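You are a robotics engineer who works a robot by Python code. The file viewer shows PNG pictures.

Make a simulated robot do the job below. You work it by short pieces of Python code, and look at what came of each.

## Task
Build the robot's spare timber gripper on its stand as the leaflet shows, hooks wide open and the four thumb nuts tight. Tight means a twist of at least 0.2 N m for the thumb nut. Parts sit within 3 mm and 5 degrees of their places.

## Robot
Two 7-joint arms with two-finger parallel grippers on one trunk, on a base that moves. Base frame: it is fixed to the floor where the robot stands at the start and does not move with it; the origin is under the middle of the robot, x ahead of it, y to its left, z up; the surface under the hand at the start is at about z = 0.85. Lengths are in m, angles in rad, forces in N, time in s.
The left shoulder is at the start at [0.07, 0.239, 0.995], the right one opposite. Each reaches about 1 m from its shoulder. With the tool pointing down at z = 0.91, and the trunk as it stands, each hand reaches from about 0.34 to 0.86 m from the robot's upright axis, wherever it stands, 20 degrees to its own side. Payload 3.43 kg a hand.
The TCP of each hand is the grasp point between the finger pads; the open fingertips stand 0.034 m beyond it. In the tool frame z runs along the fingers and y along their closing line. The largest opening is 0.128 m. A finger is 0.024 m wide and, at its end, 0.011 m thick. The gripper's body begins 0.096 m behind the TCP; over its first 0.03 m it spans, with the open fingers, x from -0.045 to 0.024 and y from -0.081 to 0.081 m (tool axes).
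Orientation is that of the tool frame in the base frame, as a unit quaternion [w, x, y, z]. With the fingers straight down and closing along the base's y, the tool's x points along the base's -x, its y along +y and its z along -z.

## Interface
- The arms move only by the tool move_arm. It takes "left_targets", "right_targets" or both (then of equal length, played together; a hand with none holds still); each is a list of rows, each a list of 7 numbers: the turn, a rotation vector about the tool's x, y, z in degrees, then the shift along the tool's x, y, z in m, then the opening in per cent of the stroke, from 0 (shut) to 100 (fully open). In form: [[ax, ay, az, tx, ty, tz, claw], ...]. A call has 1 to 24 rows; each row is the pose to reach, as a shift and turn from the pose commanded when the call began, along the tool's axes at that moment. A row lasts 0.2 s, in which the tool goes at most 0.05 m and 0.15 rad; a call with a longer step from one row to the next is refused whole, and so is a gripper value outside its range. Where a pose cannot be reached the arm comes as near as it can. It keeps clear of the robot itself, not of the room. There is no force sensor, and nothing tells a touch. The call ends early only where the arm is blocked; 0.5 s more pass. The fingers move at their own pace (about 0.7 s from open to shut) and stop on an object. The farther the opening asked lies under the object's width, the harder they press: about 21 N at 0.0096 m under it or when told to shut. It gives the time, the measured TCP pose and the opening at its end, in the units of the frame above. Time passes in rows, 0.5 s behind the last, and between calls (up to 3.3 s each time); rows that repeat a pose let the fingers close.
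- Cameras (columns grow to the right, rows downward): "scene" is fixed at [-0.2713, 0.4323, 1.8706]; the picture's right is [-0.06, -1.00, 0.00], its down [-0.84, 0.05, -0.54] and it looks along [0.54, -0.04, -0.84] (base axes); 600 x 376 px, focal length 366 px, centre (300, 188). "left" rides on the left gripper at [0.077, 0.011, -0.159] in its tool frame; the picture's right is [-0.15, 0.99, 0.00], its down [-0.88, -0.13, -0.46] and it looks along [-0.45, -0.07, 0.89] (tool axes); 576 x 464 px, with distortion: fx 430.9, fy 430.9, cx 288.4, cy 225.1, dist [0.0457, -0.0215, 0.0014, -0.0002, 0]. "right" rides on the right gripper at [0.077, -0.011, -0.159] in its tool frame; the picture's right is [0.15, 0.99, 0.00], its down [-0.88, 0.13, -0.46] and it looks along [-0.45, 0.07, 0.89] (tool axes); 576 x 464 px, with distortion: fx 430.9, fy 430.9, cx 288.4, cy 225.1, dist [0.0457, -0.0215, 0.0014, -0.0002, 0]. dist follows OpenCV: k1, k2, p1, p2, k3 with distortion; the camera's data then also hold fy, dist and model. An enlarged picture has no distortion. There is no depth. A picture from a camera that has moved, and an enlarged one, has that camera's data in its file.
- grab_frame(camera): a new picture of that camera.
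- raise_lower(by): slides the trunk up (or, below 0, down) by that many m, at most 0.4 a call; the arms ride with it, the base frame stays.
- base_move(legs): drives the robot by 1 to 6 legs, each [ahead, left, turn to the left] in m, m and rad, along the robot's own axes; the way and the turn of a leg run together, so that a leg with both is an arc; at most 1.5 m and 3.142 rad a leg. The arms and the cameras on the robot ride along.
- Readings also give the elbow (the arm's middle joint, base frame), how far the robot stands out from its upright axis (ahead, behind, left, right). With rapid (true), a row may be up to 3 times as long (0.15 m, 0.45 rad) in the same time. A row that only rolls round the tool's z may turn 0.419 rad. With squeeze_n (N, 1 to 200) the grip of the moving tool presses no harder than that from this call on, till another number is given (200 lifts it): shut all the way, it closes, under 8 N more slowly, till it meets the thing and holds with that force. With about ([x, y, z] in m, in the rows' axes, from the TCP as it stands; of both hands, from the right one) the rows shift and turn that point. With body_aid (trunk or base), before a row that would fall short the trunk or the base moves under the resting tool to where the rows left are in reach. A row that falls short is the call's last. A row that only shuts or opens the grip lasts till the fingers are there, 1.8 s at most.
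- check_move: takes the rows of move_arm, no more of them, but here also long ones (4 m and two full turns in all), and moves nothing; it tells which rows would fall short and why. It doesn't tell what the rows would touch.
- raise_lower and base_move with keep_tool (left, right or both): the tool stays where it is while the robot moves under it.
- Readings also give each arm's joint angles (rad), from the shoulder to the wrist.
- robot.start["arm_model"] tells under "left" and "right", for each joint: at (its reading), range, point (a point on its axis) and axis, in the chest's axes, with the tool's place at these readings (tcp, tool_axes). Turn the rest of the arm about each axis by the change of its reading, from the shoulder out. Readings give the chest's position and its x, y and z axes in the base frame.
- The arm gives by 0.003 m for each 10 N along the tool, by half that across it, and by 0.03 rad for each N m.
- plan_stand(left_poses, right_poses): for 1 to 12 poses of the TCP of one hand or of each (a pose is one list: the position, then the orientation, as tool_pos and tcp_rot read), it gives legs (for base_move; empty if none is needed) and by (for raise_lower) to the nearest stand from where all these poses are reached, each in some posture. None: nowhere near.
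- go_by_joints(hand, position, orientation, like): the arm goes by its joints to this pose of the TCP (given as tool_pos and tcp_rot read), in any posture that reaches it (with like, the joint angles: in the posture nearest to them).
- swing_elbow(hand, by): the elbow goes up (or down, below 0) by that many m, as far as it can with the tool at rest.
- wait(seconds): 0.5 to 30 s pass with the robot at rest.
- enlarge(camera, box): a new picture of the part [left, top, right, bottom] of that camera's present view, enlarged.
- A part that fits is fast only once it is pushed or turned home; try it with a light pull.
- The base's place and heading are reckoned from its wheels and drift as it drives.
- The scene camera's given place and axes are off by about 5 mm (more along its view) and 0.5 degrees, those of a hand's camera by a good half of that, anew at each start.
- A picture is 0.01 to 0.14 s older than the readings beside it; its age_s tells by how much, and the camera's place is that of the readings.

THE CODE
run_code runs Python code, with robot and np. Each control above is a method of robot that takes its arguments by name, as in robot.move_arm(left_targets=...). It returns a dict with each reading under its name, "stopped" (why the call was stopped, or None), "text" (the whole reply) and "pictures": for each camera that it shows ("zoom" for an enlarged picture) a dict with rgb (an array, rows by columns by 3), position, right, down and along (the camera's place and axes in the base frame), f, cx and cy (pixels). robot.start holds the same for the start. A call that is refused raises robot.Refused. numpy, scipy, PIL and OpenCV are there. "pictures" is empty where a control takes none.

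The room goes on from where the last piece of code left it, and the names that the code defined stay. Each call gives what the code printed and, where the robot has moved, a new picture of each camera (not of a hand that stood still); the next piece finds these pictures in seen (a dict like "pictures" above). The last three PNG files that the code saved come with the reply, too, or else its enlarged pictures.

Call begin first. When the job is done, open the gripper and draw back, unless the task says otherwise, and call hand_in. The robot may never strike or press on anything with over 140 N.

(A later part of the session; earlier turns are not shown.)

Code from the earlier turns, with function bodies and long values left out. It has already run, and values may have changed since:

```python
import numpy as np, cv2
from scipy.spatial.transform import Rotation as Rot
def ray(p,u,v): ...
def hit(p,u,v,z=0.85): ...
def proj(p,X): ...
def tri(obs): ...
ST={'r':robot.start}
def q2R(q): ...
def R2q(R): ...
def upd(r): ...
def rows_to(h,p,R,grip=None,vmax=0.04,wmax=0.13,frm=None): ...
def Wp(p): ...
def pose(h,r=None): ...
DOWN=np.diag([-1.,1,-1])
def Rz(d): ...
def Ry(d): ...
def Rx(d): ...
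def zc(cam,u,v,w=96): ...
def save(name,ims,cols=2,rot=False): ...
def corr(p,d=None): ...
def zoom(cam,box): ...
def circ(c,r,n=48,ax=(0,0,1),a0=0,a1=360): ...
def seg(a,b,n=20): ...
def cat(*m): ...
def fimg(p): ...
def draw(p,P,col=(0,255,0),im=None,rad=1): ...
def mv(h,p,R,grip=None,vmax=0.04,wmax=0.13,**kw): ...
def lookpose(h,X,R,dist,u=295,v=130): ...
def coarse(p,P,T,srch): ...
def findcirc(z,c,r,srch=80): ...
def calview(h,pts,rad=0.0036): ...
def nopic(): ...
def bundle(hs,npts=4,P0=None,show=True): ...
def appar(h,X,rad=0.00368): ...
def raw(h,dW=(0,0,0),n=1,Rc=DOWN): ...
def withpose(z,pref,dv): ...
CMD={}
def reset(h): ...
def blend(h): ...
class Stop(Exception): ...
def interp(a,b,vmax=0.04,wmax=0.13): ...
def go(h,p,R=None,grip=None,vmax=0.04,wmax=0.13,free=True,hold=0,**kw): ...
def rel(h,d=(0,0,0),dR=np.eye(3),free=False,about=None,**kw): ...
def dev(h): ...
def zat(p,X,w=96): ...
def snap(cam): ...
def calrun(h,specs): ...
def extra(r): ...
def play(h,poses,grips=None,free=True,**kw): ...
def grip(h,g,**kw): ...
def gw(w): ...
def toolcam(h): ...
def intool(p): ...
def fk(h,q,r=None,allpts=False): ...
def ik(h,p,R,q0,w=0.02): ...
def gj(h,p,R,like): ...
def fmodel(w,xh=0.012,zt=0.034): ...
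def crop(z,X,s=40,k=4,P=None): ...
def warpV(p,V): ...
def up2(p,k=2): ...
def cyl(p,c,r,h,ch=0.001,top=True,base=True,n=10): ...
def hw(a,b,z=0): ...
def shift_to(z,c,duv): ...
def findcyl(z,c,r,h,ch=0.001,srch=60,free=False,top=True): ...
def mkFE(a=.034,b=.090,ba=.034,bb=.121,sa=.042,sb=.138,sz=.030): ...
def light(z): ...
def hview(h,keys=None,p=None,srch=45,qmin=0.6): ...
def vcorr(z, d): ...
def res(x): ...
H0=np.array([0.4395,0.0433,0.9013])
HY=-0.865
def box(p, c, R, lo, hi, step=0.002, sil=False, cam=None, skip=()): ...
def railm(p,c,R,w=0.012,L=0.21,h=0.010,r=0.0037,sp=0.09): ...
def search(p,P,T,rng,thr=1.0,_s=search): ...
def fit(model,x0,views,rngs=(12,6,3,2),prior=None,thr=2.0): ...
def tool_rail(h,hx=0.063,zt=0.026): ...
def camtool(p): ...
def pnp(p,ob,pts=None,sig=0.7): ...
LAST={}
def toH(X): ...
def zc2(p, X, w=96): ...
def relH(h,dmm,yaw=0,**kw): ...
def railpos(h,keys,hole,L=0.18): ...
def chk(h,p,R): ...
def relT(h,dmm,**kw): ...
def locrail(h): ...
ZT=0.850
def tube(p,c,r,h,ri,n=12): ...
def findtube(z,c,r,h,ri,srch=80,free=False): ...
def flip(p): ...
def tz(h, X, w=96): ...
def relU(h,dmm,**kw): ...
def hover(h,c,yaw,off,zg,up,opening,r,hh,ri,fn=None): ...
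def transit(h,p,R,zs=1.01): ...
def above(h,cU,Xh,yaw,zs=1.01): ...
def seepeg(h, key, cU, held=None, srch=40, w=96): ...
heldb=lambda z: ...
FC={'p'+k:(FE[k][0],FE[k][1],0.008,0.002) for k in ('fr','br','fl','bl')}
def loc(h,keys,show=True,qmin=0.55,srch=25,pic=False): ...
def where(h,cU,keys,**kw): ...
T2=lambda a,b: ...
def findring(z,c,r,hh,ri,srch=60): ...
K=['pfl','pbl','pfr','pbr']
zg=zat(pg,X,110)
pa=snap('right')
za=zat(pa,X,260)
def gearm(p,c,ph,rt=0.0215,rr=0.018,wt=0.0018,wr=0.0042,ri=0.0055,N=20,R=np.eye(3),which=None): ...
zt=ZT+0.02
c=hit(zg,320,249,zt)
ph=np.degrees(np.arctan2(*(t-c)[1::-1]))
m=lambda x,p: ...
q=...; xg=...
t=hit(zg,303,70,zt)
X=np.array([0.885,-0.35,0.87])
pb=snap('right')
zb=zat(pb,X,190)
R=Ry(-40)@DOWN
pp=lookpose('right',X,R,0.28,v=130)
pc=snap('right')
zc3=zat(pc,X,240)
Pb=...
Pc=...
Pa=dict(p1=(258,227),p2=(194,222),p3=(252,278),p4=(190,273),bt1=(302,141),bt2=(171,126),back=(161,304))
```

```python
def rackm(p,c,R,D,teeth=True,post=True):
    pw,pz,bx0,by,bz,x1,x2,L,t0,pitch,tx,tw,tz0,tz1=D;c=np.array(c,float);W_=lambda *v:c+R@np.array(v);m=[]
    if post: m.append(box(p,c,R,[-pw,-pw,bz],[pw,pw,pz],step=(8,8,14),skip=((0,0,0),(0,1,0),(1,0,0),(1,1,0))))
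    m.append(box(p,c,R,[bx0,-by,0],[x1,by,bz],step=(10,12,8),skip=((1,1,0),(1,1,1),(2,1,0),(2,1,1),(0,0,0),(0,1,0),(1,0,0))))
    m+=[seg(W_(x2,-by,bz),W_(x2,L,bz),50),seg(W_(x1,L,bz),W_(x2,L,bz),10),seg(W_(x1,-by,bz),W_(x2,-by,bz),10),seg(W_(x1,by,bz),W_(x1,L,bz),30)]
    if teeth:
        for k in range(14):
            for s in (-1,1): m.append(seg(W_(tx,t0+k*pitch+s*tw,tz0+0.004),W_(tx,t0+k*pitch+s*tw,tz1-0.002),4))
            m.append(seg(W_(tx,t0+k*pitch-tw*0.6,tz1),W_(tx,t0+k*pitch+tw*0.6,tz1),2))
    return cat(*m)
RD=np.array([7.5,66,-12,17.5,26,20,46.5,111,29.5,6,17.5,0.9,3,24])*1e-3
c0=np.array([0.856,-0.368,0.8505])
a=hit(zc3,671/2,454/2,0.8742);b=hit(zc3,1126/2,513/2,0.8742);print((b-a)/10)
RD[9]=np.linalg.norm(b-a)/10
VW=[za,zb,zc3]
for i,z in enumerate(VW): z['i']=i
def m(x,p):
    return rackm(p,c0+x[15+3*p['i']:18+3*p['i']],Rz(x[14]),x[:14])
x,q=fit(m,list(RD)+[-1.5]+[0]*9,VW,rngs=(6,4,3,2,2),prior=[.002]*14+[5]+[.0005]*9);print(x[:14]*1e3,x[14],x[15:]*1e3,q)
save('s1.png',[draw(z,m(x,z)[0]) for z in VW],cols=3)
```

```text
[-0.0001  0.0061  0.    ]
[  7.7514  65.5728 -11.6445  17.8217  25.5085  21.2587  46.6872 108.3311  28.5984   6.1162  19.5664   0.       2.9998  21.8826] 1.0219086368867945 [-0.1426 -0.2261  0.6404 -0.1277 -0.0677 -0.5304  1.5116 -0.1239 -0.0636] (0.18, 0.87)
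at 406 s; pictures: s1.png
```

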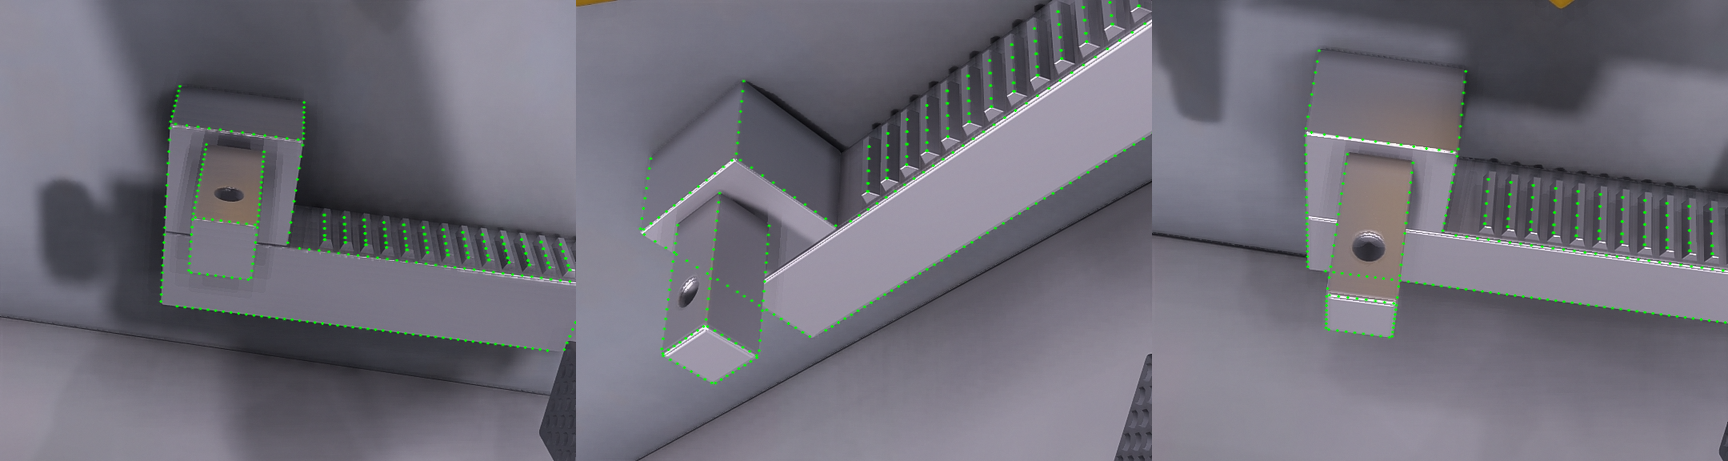

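```python
RK2=(c0+np.array([0.0004,-0.0001,0]),x[14]);xr=x.copy()
def rect(p,o,ex,ey,xr_,yr_,res=0.0001):
    A,B=np.meshgrid(np.arange(*xr_,res),np.arange(*yr_,res));X=np.array(o)+A.reshape(-1,1)*np.array(ex)+B.reshape(-1,1)*np.array(ey);uv=proj(p,X).astype(np.float32)-0.5
    return cv2.remap(p['rgb'],uv[:,0].reshape(A.shape),uv[:,1].reshape(A.shape),cv2.INTER_CUBIC)
def ticks(im,xr_,yr_,res=0.0001,step=0.005):
    im=im.copy()
    for v in np.arange(np.ceil(xr_[0]/step-1e-6)*step,xr_[1],step):
        u=int(round((v-xr_[0])/res));cv2.line(im,(u,0),(u,8),(0,255,0),1);cv2.putText(im,str(int(round(v*1e3))),(u-8,20),0,0.35,(0,255,0),1)
    for v in np.arange(np.ceil(yr_[0]/step-1e-6)*step,yr_[1],step):
        u=int(round((v-yr_[0])/res));cv2.line(im,(0,u),(8,u),(0,255,0),1);cv2.putText(im,str(int(round(v*1e3))),(10,u+4),0,0.35,(0,255,0),1)
    return im
def rectT(p,o,ex,ey,xr_,yr_,res=0.0001,gain=1,step=0.005): return ticks(np.clip(rect(p,o,ex,ey,xr_,yr_,res)*float(gain),0,255).astype(np.uint8),xr_,yr_,res,step)
Rk=Rz(xr[14]);ims=[]
for z in (za,zc3):
    o=c0+xr[15+3*z['i']:18+3*z['i']]
    ims.append(rectT(z,o+Rk@[0.018,0,0],Rk[:,1],[0,0,-1],(0.015,0.112),(-0.03,0.002),gain=1.5))
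save('s1.png',ims,cols=1)
```

```text
at 406 s; pictures: s1.png
```

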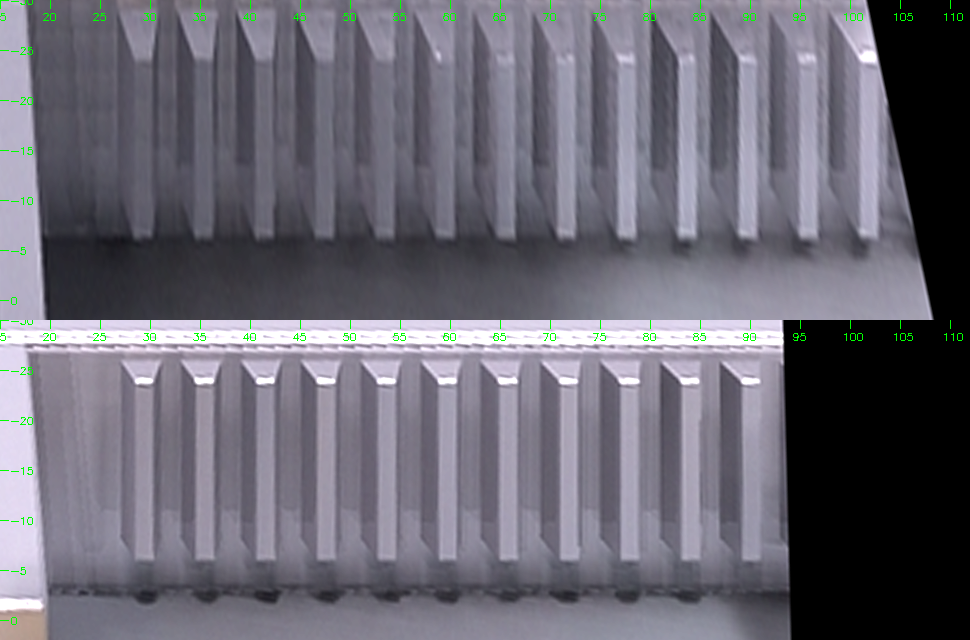

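```python
GD=(0.0206,0.018,0.0018,0.0032,0.0053)
def findgear(z,c,ph,srch=50,which=None):
    c=np.array(c,float);m=lambda x,p:gearm(p,[x[0],x[1],c[2]],x[2],*GD,which=which)
    d,s=coarse(z,*m([c[0],c[1],ph],z),srch);c2=shift_to(z,c,d);x,q=fit(m,[c2[0],c2[1],ph],[z],rngs=(8,5,3,2),prior=[1,1,20]);return x,q,draw(z,m(x,z)[0])
yaw=5.26;R=Rz(yaw)@DOWN
go('right',[0.78,-0.30,1.0],Ry(-15)@DOWN);go('right',[0.8299,-0.0748,0.98],R,grip=gw(0.06));go('right',[0.8299,-0.0748,0.889+0.025],R,vmax=0.02)
c0=np.array([0,0,0.87-0.914]);x,q,im=findgear(tz('right',c0,120),c0,9);print(x,q,dev('right'))
assert q[1]>0.6 and np.hypot(*x[:2])<0.004
relU('right',[x[0]*1e3,x[1]*1e3,0]);rel('right',[0,0,-0.025],Rz(x[2]-9),vmax=0.012);print(grip('right',0),dev('right'))
rel('right',[0,0,0.03],vmax=0.015)
c0=np.array([0,0,0.87-0.889]);x,q,im2=findgear(tz('right',c0,130),c0,9,30);print(x,q);save('s1.png',[im,im2])
```

```text
[-0.0002 -0.0005  8.9097] (0.07, 0.99) (array([0.5, 0.8, 0.4]), array([0. , 0. , 2.5]))
0.0374 (array([ 0.6,  1. , -0.3]), array([-1.9,  0.7,  2.2]))
[ 0.0009 -0.0001  8.8269] (0.16, 0.92)
at 415 s; pictures: scene, right, s1.png
```

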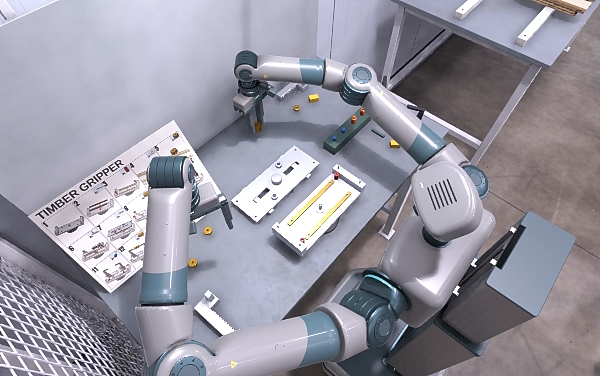

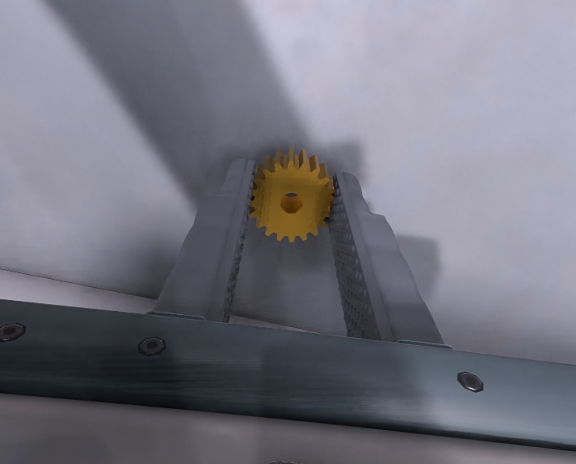

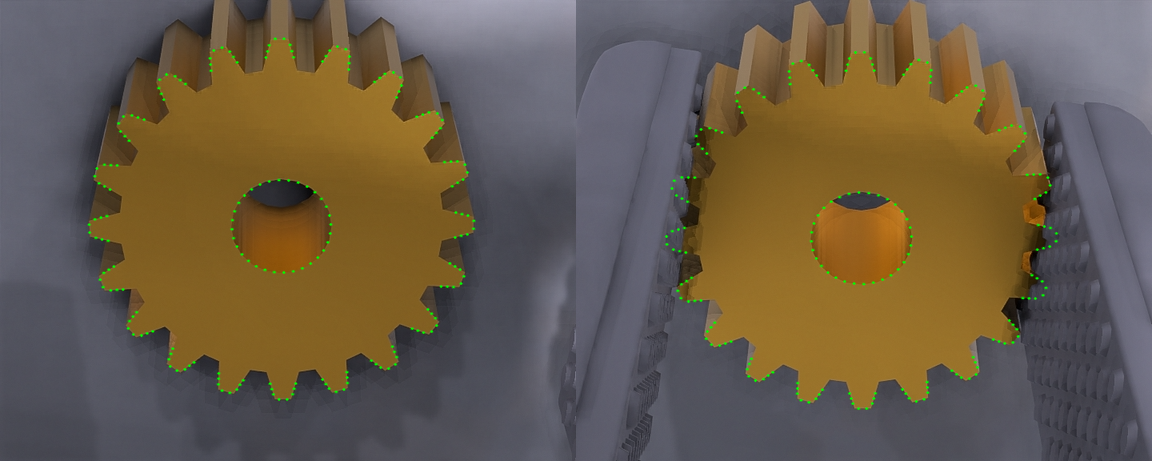

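```python
cb=np.array([x[0],x[1],-0.039]);gph=x[2]
above('right',cb,hw(0,0,0.030),HY+10.5-gph,1.0)
X=where('right',cb,K)
relH('right',[-X[0],-X[1],28-X[2]]);X=where('right',cb,K)
z2=zc2(LAST['p'],hw(0,0,0.04),130)
save('s1.png',[draw(z2,cyl(z2,hw(0,0,0),.005,.026)[0])])
```

```text
loc [('pfl', 0.88), ('pbl', 0.96), ('pbr', 0.62)] res [ 0.3 -0.1 -0.5 -0.1  0.1  0.2] d [-0.   0.3 -0.6 -1.2  2.3  1.7]
part at [-0.77 -0.45 29.24] (array([-1.3, -1. , -0.5]), array([4.1, 0.3, 3.2]))
loc [('pfl', 0.85), ('pbl', 0.96), ('pfr', 0.56), ('pbr', 0.69)] res [ 0.8 -0.3 -0.9 -0.1  0.5  0.3 -0.7  0.1] d [ 0.8  0.5  0.3 -2.3 -1.2  0.4]
part at [ 0.22  0.58 28.8 ] (array([ 0.6, -0. , -0.5]), array([4.1, 0.3, 3.2]))
at 420 s; pictures: scene, right, s1.png
```

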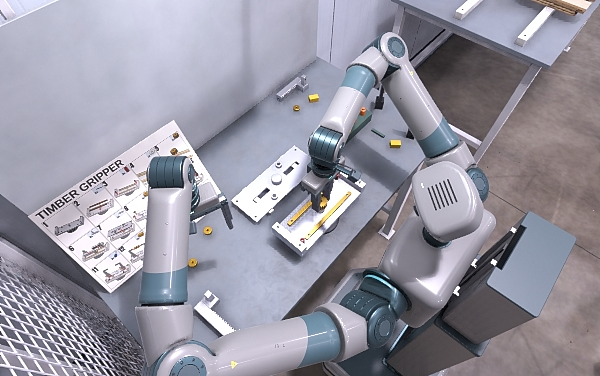

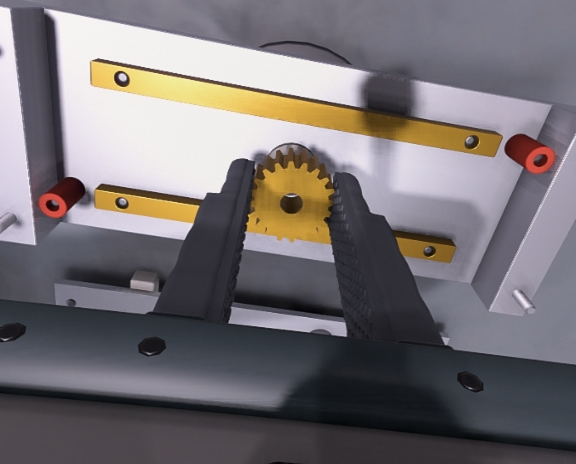

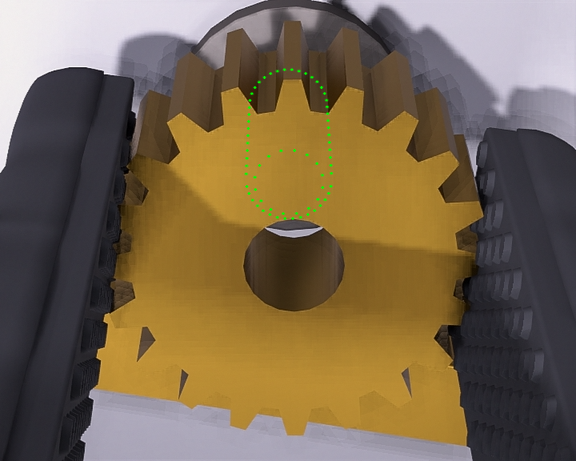

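```python
relH('right',[-0.1,-0.4,-7],vmax=0.002);X=where('right',cb,K,show=False)
if dev('right')[0][2]<2.5:
    relH('right',[0,0,-X[2]+2.5],vmax=0.004);X=where('right',cb,K,show=False)
x,q,im2=findgear(tz('right',c0,130),c0,9,30);print(x,q);save('s1.png',[im2])
```

```text
part at [ 0.01  0.35 21.56] (array([ 0.4,  0.3, -0. ]), array([4.1, 0.3, 3.2]))
part at [-0.16 -0.04  4.97] (array([-0.5, -0.7,  1.6]), array([ 5.2, -2.3,  3.2]))
[ 0.001  -0.0001  8.8313] (0.13, 0.92)
at 422 s; pictures: scene, right, s1.png
```

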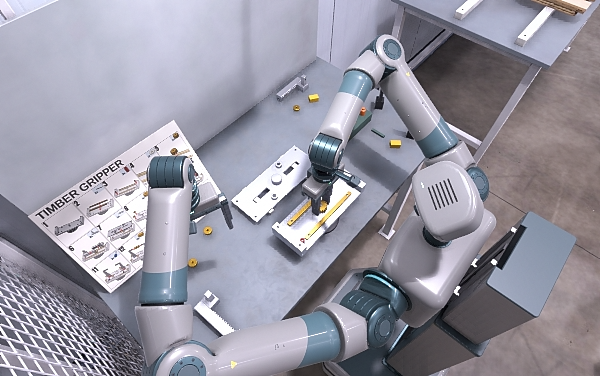

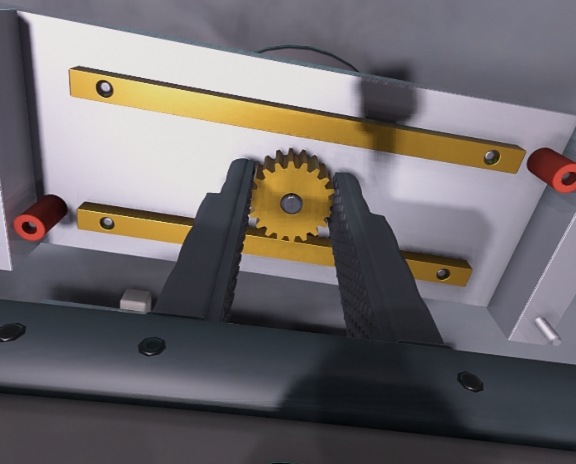

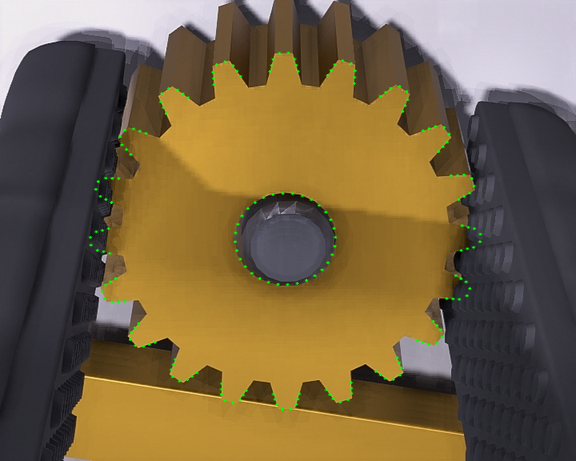

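```python
relH('right',[0,0,1]);grip('right',gw(0.056));relH('right',[0,0,45],vmax=0.02);grip('right',100)
t,Rt=loc('right',K+['sfl','sfr','sbl','sbr'])
def gearstate(h):
    z=zc2(LAST['p'],hw(0,0,0.024),110);best=None
    for ph in (0,4.5,9,13.5):
        x,q,im=findgear(z,hw(0,0,0.024),ph+HY,12)
        if best is None or q[1]>best[1][1]: best=(x,q,im)
    x,q,im=best;m=lambda y,p:gearm(p,y[:3],y[3],*GD);y,q2=fit(m,[x[0],x[1],H0[2]+0.024,x[2]],[z],rngs=(3,2))
    print('gear',toH([x[0],x[1],H0[2]+0.024])*1e3,'phase',(x[2]-HY)%18,q,'free z',toH(y[:3])*1e3);return (x[2]-HY)%18,im
ph,im=gearstate('right');save('s1.png',[im])
```

```text
loc [('sbr', 0.62), ('pfl', 0.71), ('pfr', 0.62)] res [-0.3 -0.7  0.2 -0.3  0.1  4.3] d [-1.2 -0.2  0.8  2.9 -0.3  0.1]
gear [ 0.1339  0.0972 24.    ] phase 10.675592321108791 (0.5, 0.86) free z [-0.371  -0.0093 25.4484]
at 425 s; pictures: scene, right, s1.png
```

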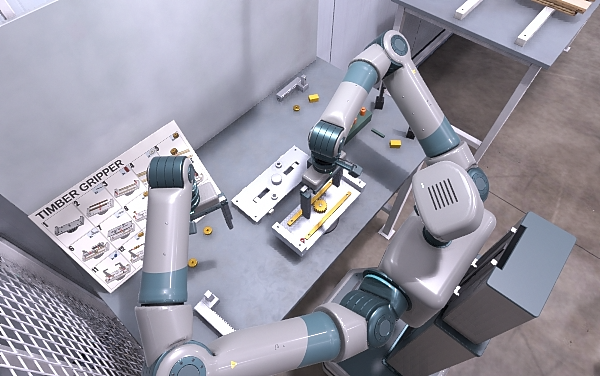

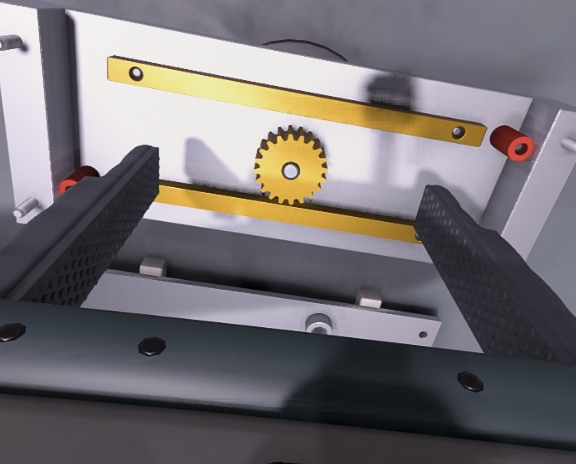

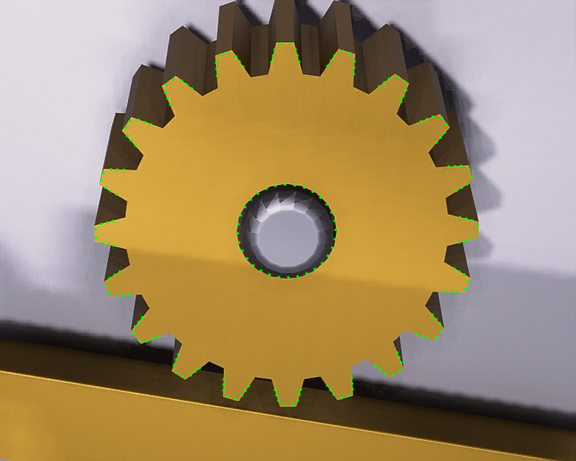

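```python
RD=np.array([7.85,65.7,-11.8,17.85,25.7,21.2,46.8,109,29.4,6.02,18,0.9,6,24])*1e-3
def rackU(p,c,R,hidden=True):
    # edges that a camera on the toothed side sees, without the post's sides
    pw,pz,bx0,by,bz,x1,x2,L,t0,pitch,tx,tw,tz0,tz1=RD;W_=lambda *v:np.array(c)+R@np.array(v)
    m=[seg(W_(bx0,-by,bz),W_(bx0,by,bz),14),seg(W_(x2,0.035,bz),W_(x2,L,bz),40),seg(W_(x1,0.035,bz),W_(x1,L,bz),40),seg(W_(x1,L,bz),W_(x2,L,bz),10),seg(W_(-pw,-pw,pz),W_(-pw,pw,pz),8),seg(W_(pw,-pw,pz),W_(pw,pw,pz),8),circ(W_(-pw,0,0.052),0.0036,16,ax=R[:,0])]
    for k in range(2,13):
        for s in (-1,1): m.append(seg(W_(tx,t0+k*pitch+s*tw,tz0+0.002),W_(tx,t0+k*pitch+s*tw,tz1-0.002),3))
    for s in (-1,1): m.append(seg(W_(bx0,s*by,0.004),W_(bx0,s*by,bz),8))
    return cat(*m)
def Rv(v): return Rot.from_rotvec(v,degrees=True).as_matrix()
def seerack(h,c0,yaw0=0,free=False,first=False):
    R0=Rz(yaw0);zs=[tz(h,c0+R0@v,130) for v in (np.array([0,0,0.04]),np.array([0.03,0.075,0.02]))];c=np.array(c0,float)
    if first:
        d,s=coarse(zs[0],*rackU(zs[0],c,R0),40);top=c+[0,0,0.04];c=c+shift_to(zs[0],top,d)-top
    m=lambda x,p:rackU(p,x[:3],Rv(x[3:6])@R0)
    x,q=fit(m,list(c)+[0,0,0],zs,rngs=(14,8,5,3,2) if first or free else (5,3,2),prior=[1,1,1e-3 if free else 1e-7]+[5 if free else 1e-4]*2+[10])
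    print('rack',np.round(x[:3]*1e3,2),np.round(x[3:],2),q);return x,q,[draw(z,m(x,z)[0]) for z in zs]
R=Rz(RK2[1])@DOWN;g=np.array([RK2[0][0],RK2[0][1],0.9145])
go('right',[0.62,-0.15,1.03],R,grip=gw(0.036));chk('right',g+[0,0,0.06],R)
go('right',g+[0,0,0.06],R);go('right',g+[0,0,0.045],R,vmax=0.01)
x,q,ims=seerack('right',np.array([0,0,-0.109]),first=True);print(dev('right'),ST['r']['right_joint angles']);save('s1.png',ims)
```

```text
every row is in reach
rack [   2.81   -1.97 -109.  ] [ 0.   -0.    0.38] (0.46, 0.52)
(array([-1.9,  0.5,  0. ]), array([-2.4, -1. ,  2.2])) [1.838, 0.463, -1.532, 0.654, -1.552, 1.854, -2.962]
at 431 s; pictures: scene, right, s1.png
```

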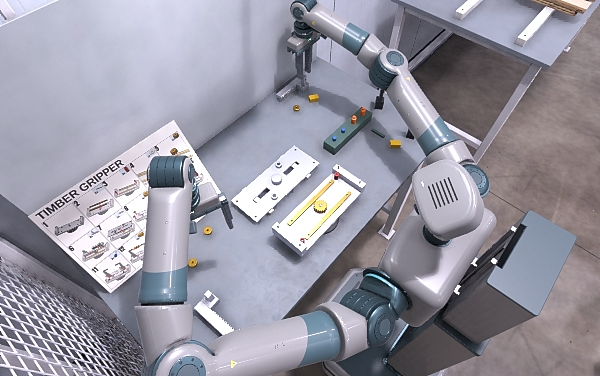

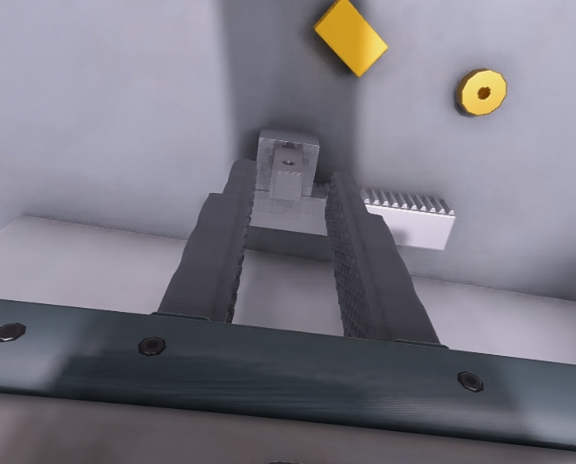

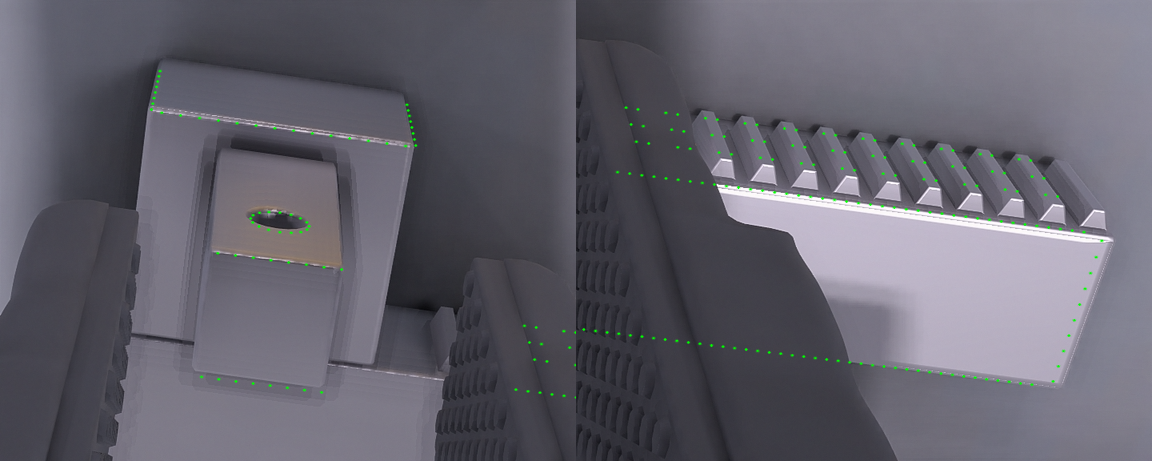

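```python
RD[7]=0.110
relU('right',[2.0,-2.0,0]);rel('right',[0,0,-0.045],vmax=0.012);print(dev('right'))
print(grip('right',0),dev('right'))
x0,q,ims0=seerack('right',np.array([0,0,-0.064]),first=True)
rel('right',[0,0,0.02],vmax=0.008);print(dev('right'))
x1,q,ims=seerack('right',x0[:3],free=True);save('s1.png',ims0+ims)
```

```text
(array([-1.1,  2.6, -0.8]), array([-2.4, -1. ,  2.2]))
0.0155 (array([-1.2,  2.6, -0.7]), array([-2.4, -1. ,  0.3]))
rack [  0.8    0.17 -64.  ] [ 0.   -0.    0.49] (0.4, 0.65)
(array([-1.9,  1.4, -0.7]), array([-7.2,  3.1,  2.2]))
rack [  0.4   -0.07 -63.64] [-0.01  0.21  0.41] (0.33, 0.69)
at 435 s; pictures: scene, right, s1.png
```

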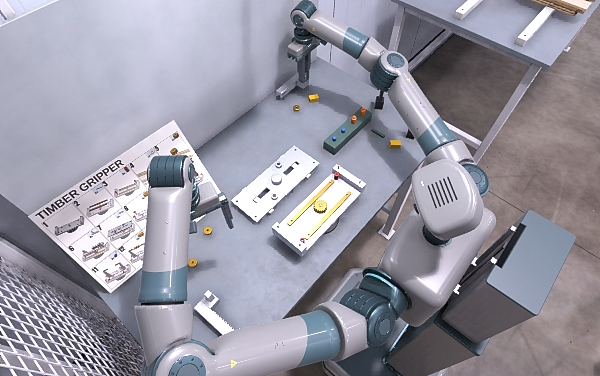

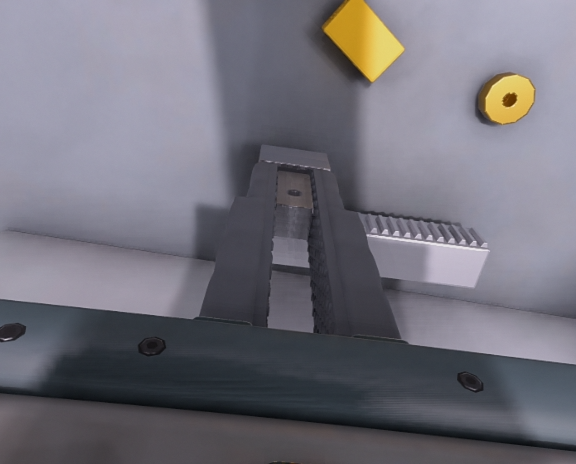

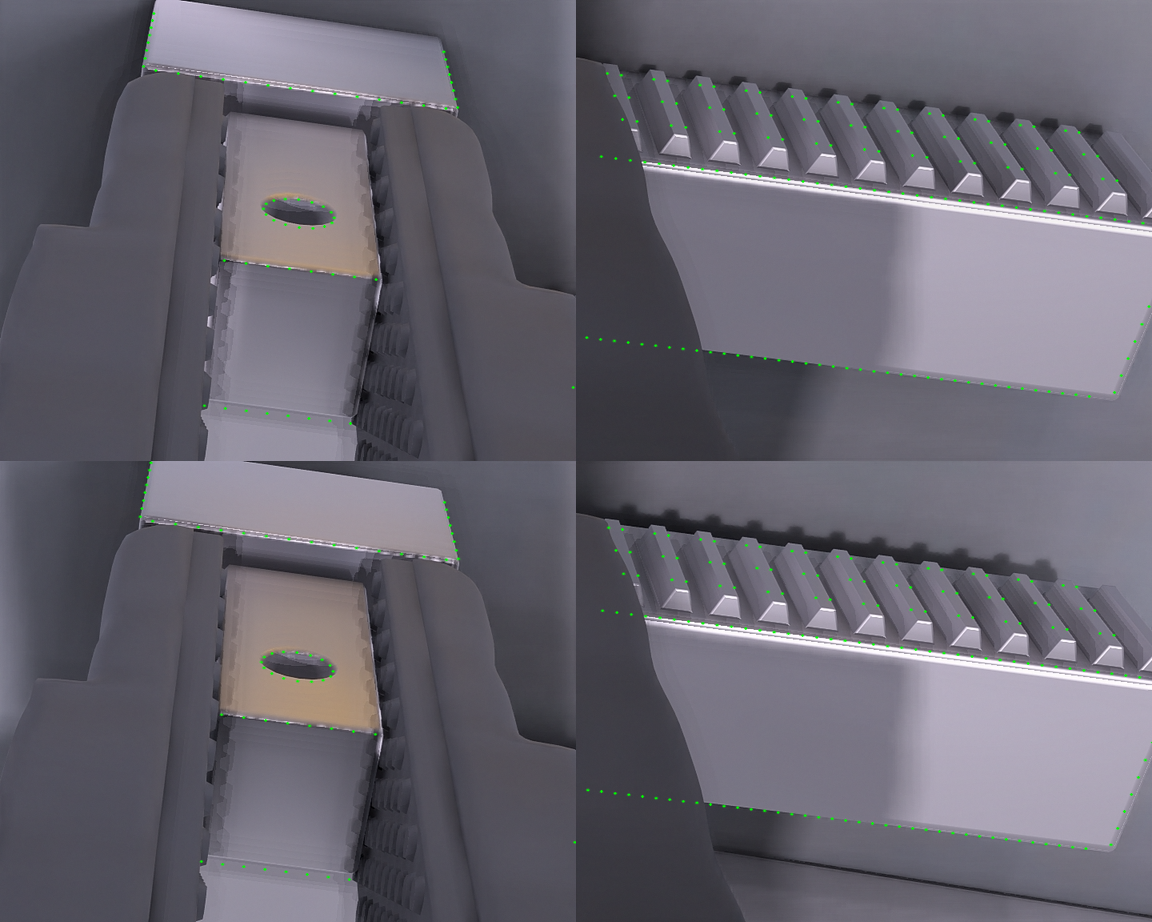

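```python
cb=x1[:3].copy();RKr=Rv(x1[3:6])
rel('right',[-0.03,0,0.08],Rz(-3))
above('right',cb,hw(0.0,-0.095,0.034),HY-0.3,1.03)
X=hw(0.03,0.0,0.02);R=Rz(HY-90)@Ry(-48)@DOWN;pp=lookpose('left',X,R,0.36,v=140);print(pp,toH(pp+R@[0,0,0.034]));chk('left',pp,R)
go('left',pp,R);print(ST['r']['stands out'],ST['r']['left_joint angles'])
pl=snap('left');save('s1.png',[zat(pl,hw(0.02,0.0,0.03),130)])
```

```text
[0.4695 0.1962 1.0308] [0.0277 0.1281 0.1067]
every row is in reach
[0.478, 0.299, 0.708, 0.452] [2.128, 1.239, -1.583, 2.239, 2.463, -1.117, -0.56]
at 445 s; pictures: scene, right, left, s1.png
```

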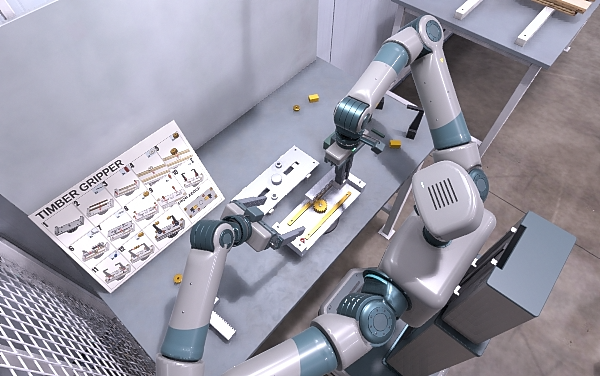

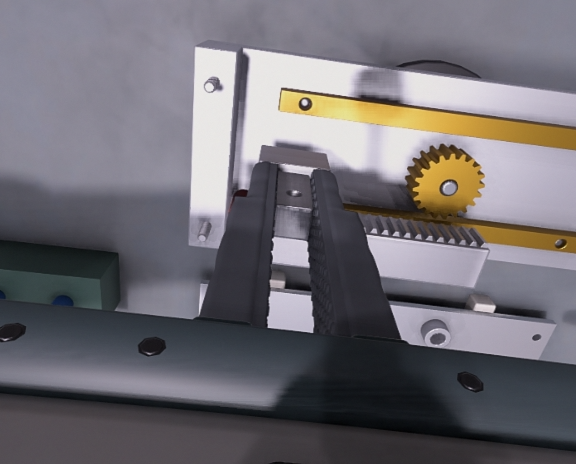

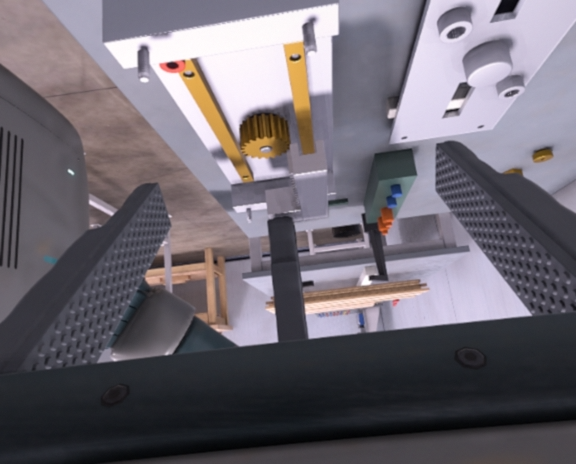

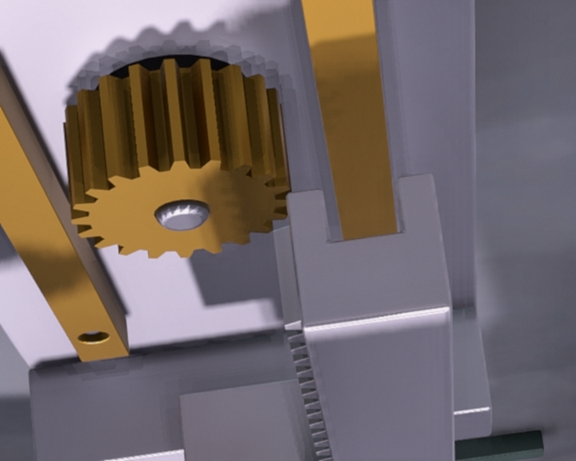

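```python
KR=['pfr','pbl','sfr','sbr','sh']
FC['shtop']=(0,0,0.026,0.004)
def rackH(h,keys):
    t,Rt=loc(h,keys);U_=Rt@DOWN;x,q,ims=seerack(h,cb,free=True);Rr=U_@Rv(x[3:6]);c=t+U_@x[:3]
    print('post',np.round(toH(c)*1e3,2),'bar ends',np.round(toH(c+Rr@[0.034,-0.018,0])*1e3,2),np.round(toH(c+Rr@[0.034,0.110,0])*1e3,2),dev(h));return c,Rr
KR=['pfr','pbl','sfr','sbr']
def sideview(h,keys,b,a0=0.034,z0=0.0,z1=0.065,sg=1):
    loc(h,keys);z=zc2(LAST['p'],hw(a0-0.004*sg,b,(z0+z1)/2),110)
    return rectT(z,hw(0,b,0),Rz(HY)[:,0],[0,0,-1],(a0-0.025,a0+0.025),(-z1,-z0),gain=1.3),z
c,Rr=rackH('right',KR)
im,z=sideview('left',['pbl','pfl','sbl','sfl','pfr'],toH(c+Rr@[0.034,0.110,0])[1],z0=0.02);save('s1.png',[im,draw(z,cat(seg(hw(.028,-.1,.01),hw(.028,.1,.01),60),seg(hw(.040,-.1,.01),hw(.040,.1,.01),60))[0])])
```

```text
loc [('sfr', 0.69), ('sbr', 0.76), ('pfr', 0.58), ('pbl', 0.92)] res [-0.4 -0.3 -0.3 -0.1  2.5  3.2  0.  -0.4] d [-0.2  0.9  0.9  0.9  0.2  1.5]
rack [  0.83  -0.03 -64.07] [-0.01  0.06  0.58] (0.36, 0.63)
post [ -1.49 -93.44  32.53] bar ends [  32.51 -111.44   32.51] [32.52 16.56 32.41] (array([-0.2,  1.7, -1.5]), array([-2.8,  3.2, -4.7]))
loc [('sfl', 0.63), ('pbl', 0.83), ('pfl', 0.75), ('pfr', 0.69)] res [-0.4 -0.2  0.3 -0.1  0.7  5.9 -0.6 -0.6] d [ 0.7 -0.4  1.7  4.1 -2.9 -7.2]
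at 445 s; pictures: s1.png
```

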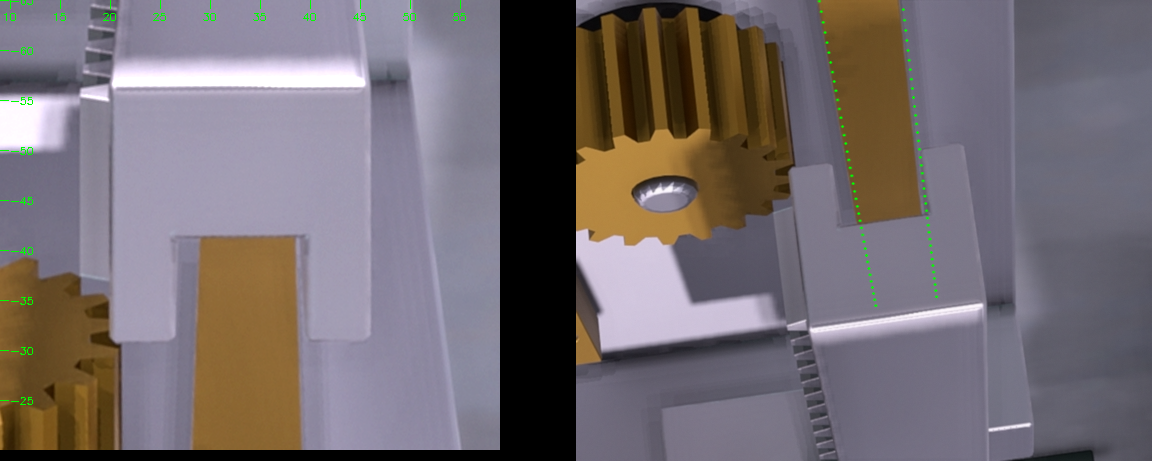

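```python
relH('right',[4.6,-1.0,-4]);c,Rr=rackH('right',KR)
nopic()
```

```text
loc [('sfr', 0.68), ('sbr', 0.72)] res [ 0. -0. -0.  0.] d [-0.3 -0.2  0.1 -0.4  0.3 -0.3]
rack [  0.8   -0.04 -63.95] [-0.05  0.07  0.56] (0.32, 0.63)
post [  3.24 -95.33  28.62] bar ends [  37.24 -113.33   28.65] [37.25 14.66 28.34] (array([-1.8,  1.5,  0.1]), array([-1. ,  2.4, -4.7]))
at 445 s; pictures: scene, right
```

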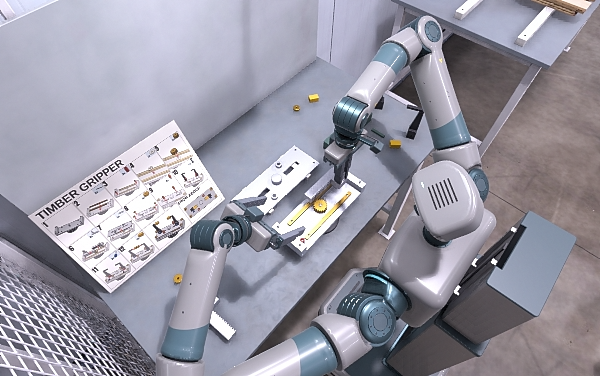

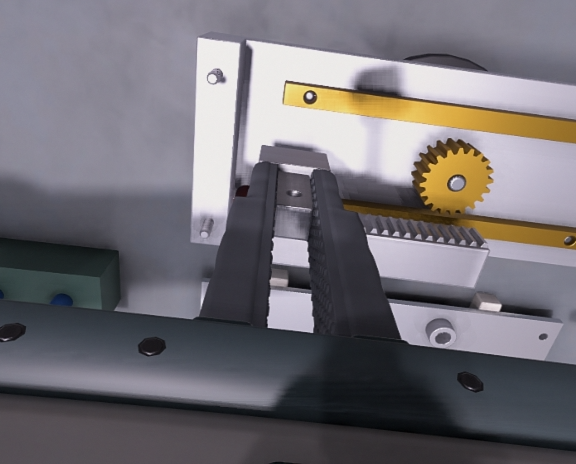

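```python
FC['gb']=(0.0,0.0001,0.0245,0.0053);KR=['pfr','pbl','sfr','sbr','gb']
relH('right',[0.3,1.2,0]);relH('right',[0,0,-15],vmax=0.003);c,Rr=rackH('right',KR)
z1=zc2(LAST['p'],hw(0.018,0,0.025),96)
im,z=sideview('left',['pbl','pfl','sbl','sfl','pfr'],toH(c+Rr@[0.034,0.110,0])[1],z0=0.0,z1=0.045);save('s1.png',[z1,im])
```

```text
loc [('sfr', 0.66), ('sbr', 0.66), ('gb', 0.81)] res [ 0.1  0.5 -0.4 -0.4  0.3 -0.2] d [0.3 0.  0.3 2.2 1.3 2. ]
rack [  0.82  -0.06 -63.91] [-0.1   0.1   0.58] (0.32, 0.63)
post [  3.76 -93.07  13.71] bar ends [  37.75 -111.08   13.59] [37.8  16.92 13.53] (array([-1.3,  2. , -1.5]), array([-1. ,  2.4, -4.7]))
loc [('sfl', 0.63), ('pbl', 0.75), ('pfl', 0.77), ('pfr', 0.73)] res [ 0.2 -1.5  0.1  0.6 -2.2  4.5  0.6 -1. ] d [-2.5 -1.1 -0.1  0.8 -6.1  2.6]
at 447 s; pictures: scene, right, s1.png
```

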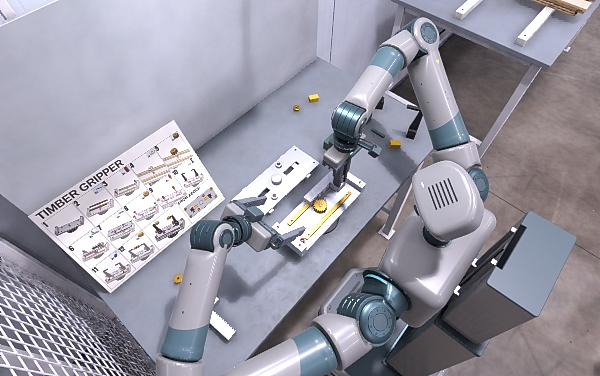

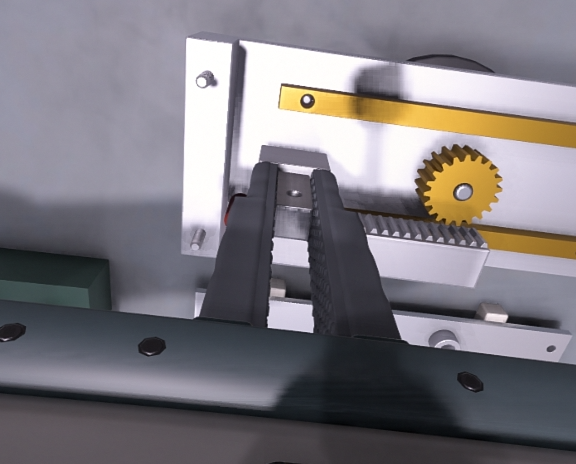

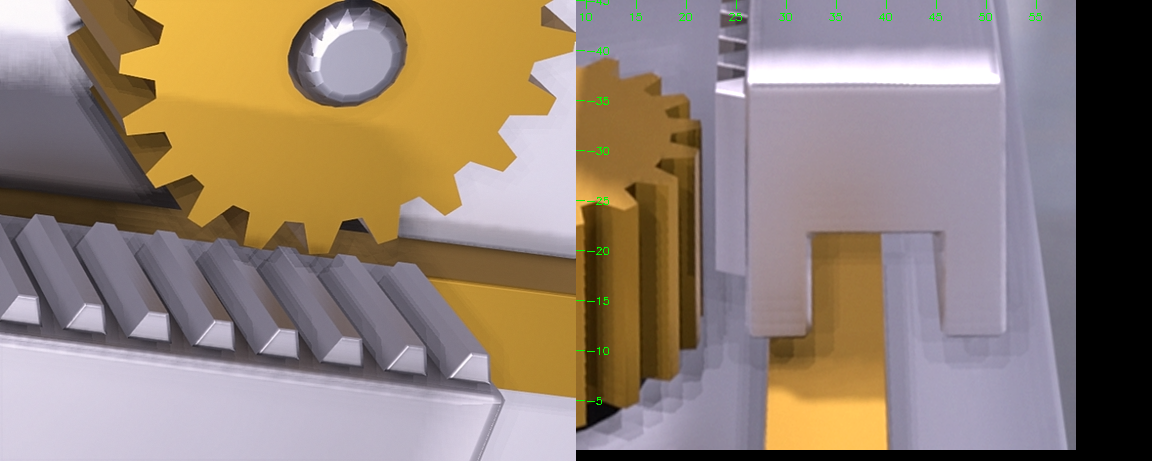

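```python
def rackH(h,keys,fy=0.1):
    t,Rt=loc(h,keys,show=False);U_=Rt@DOWN;Rr=U_@Rv([-0.6,0.1,fy]);c=t+U_@cb
    print('post',np.round(toH(c)*1e3,2),'bar ends',np.round(toH(c+Rr@[0.034,-0.018,0])*1e3,2),np.round(toH(c+Rr@[0.034,0.110,0])*1e3,2),dev(h));return c,Rr
cb=np.array([0.0008,0,-0.064])
relH('right',[0,-1.5,0],yaw=0.45);c,Rr=rackH('right',KR)
P_=toH(c)*1e3;relH('right',[0.2-P_[0],-94.9-P_[1],0],vmax=0.001);c,Rr=rackH('right',KR)
z1=zc2(LAST['p'],hw(0.018,0,0.025),96)
im,z=sideview('left',['pbl','pfl','sbl','sfl','pfr'],toH(c+Rr@[0.034,0.110,0])[1],z0=0.0,z1=0.045);save('s1.png',[z1,im])
```

```text
post [  3.6  -94.7   13.72] bar ends [  37.62 -112.67   13.93] [37.51 15.33 13.27] (array([-1.1,  1.8, -1.4]), array([ 3. , -3.6, -3.7]))
post [  0.03 -95.07  13.97] bar ends [  34.05 -113.03   14.32] [33.92 14.96 12.97] (array([-1.5,  1.1, -0.4]), array([ 3. , -3.6, -3.7]))
loc [('sfl', 0.63), ('pbl', 0.81), ('pfl', 0.79), ('pfr', 0.73)] res [ 0.1 -1.   0.3  0.5 -2.7  5.   0.5 -1.3] d [-2.2 -0.4  0.6  1.5 -6.8  2.4]
at 449 s; pictures: scene, right, s1.png
```

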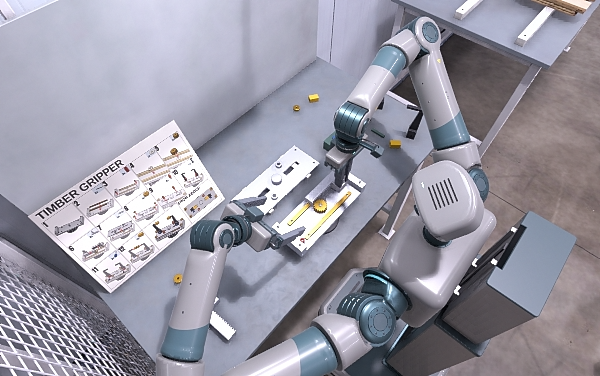

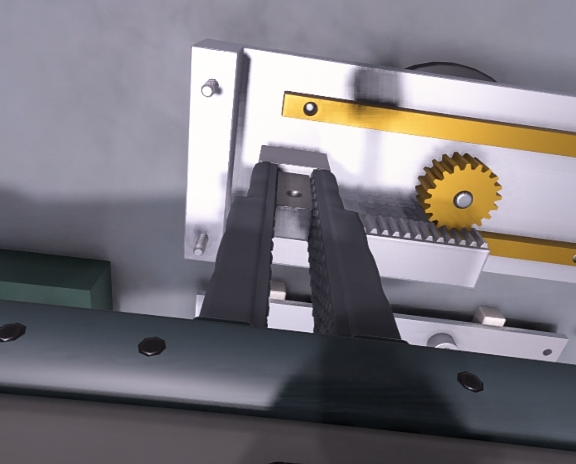

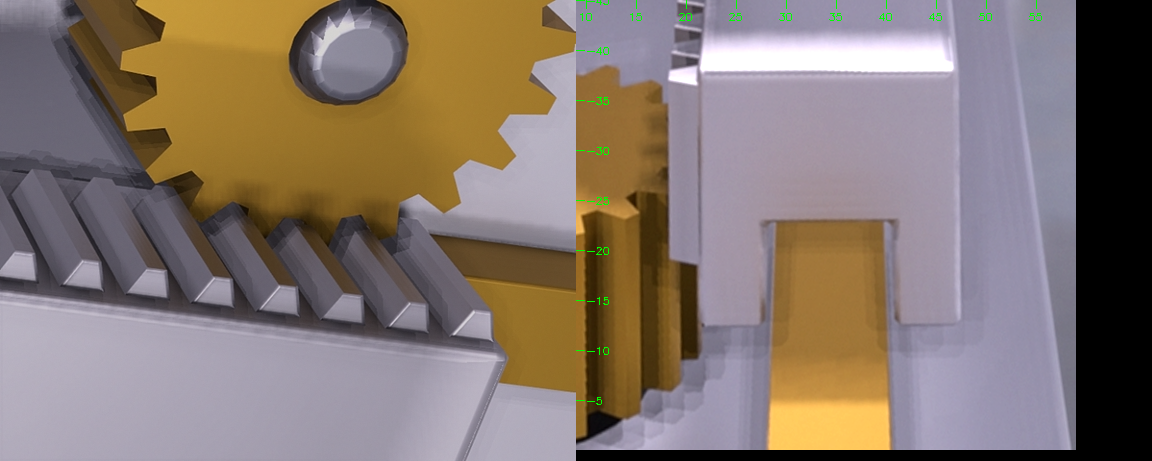

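```python
relH('right',[0,0,-6.5],vmax=0.0015);c,Rr=rackH('right',KR)
if toH(c)[2]<0.0088:
    relH('right',[0,0,-8],vmax=0.002);c,Rr=rackH('right',KR)
z1=zc2(LAST['p'],hw(0.018,0,0.025),96);seerack('right',cb,free=True)
im,z=sideview('left',['pbl','pfl','sbl','sfl','pfr'],toH(c+Rr@[0.034,0.110,0])[1],z0=-0.005,z1=0.04);save('s1.png',[z1,im])
```

```text
post [  0.04 -94.73   7.53] bar ends [  34.06 -112.69    7.84] [33.92 15.29  5.99] (array([-0.8,  1.9, -0.9]), array([-0.7, -2.1, -5.5]))
post [  0.42 -94.28   1.02] bar ends [  34.43 -112.26    1.25] [34.36 15.73  0.3 ] (array([-0.7,  0.7, -0.2]), array([ 2.2, -5.5, -3.7]))
rack [  0.56   0.03 -63.65] [0.21 0.56 0.49] (0.53, 0.56)
loc [('sfl', 0.62), ('pbl', 0.79), ('pfl', 0.83), ('pfr', 0.67)] res [ 0.1 -1.   0.3  0.5 -2.5  4.8  0.5 -1.3] d [-2.1 -0.5  0.7  1.6 -6.3  1.7]
at 452 s; pictures: scene, right, s1.png
```

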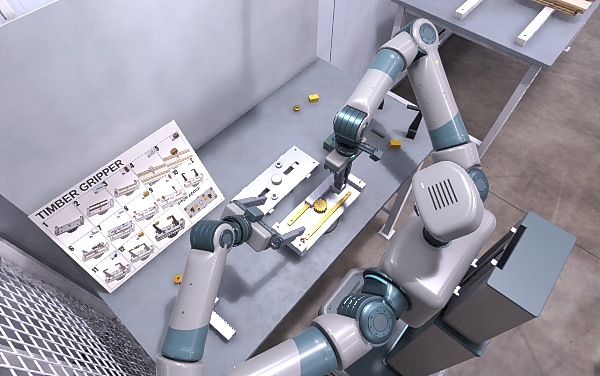

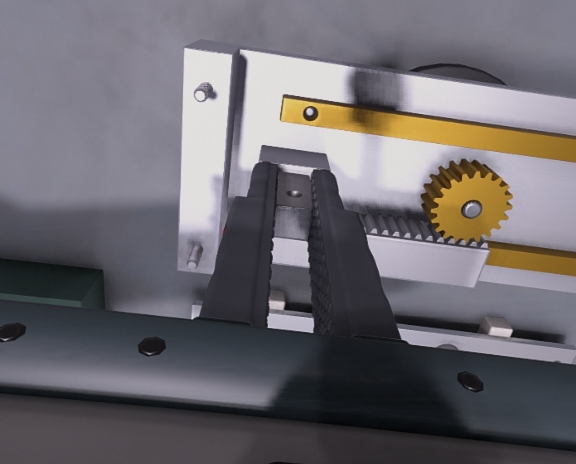

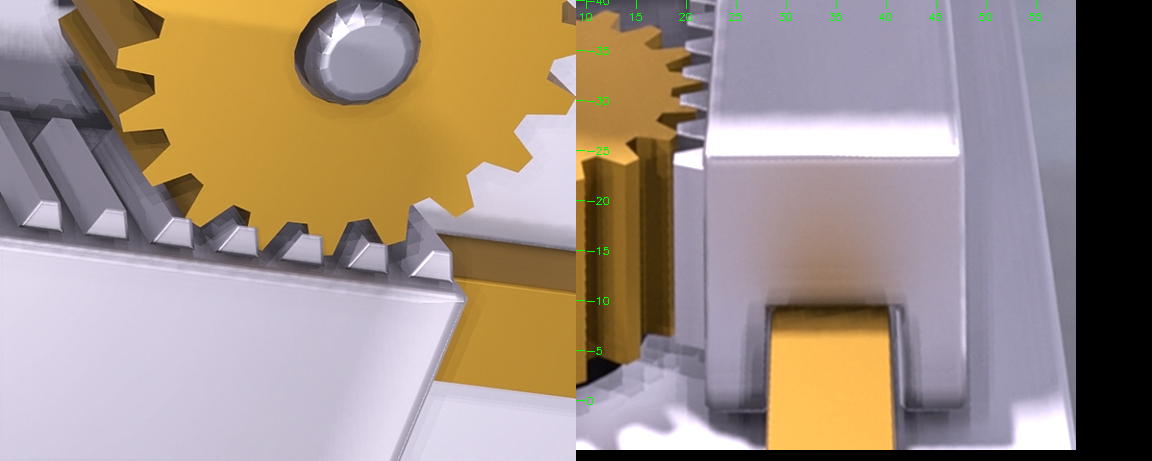

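```python
relH('right',[0,0,-0.8]);grip('right',gw(0.028));relH('right',[0,0,70],vmax=0.02)
go('right',[0.52,-0.25,1.08],Rz(-60)@DOWN,grip=100)
c=CMD['left'][0];go('left',[0.47,0.33,1.06],Rz(-70)@DOWN)
X=np.array([0.45,0.46,0.87]);R=Rz(-90)@DOWN;pp=lookpose('left',X,R,0.30,v=140);print(pp);chk('left',pp,R)
q,e=ik('left',pp,R,np.array(ST['r']['left_joint angles']));print(q,fk('left',q,allpts=True)[3],ST['r']['stands out'])
nopic()
```

```text
[0.4462 0.4649 0.9995]
every row is in reach
[ 2.7343  1.3638 -2.1406  2.091   2.0594 -1.9571 -0.8125] [0.2042 0.6544 1.0944] [0.522, 0.299, 0.671, 0.611]
at 458 s; pictures: scene, right, left
```

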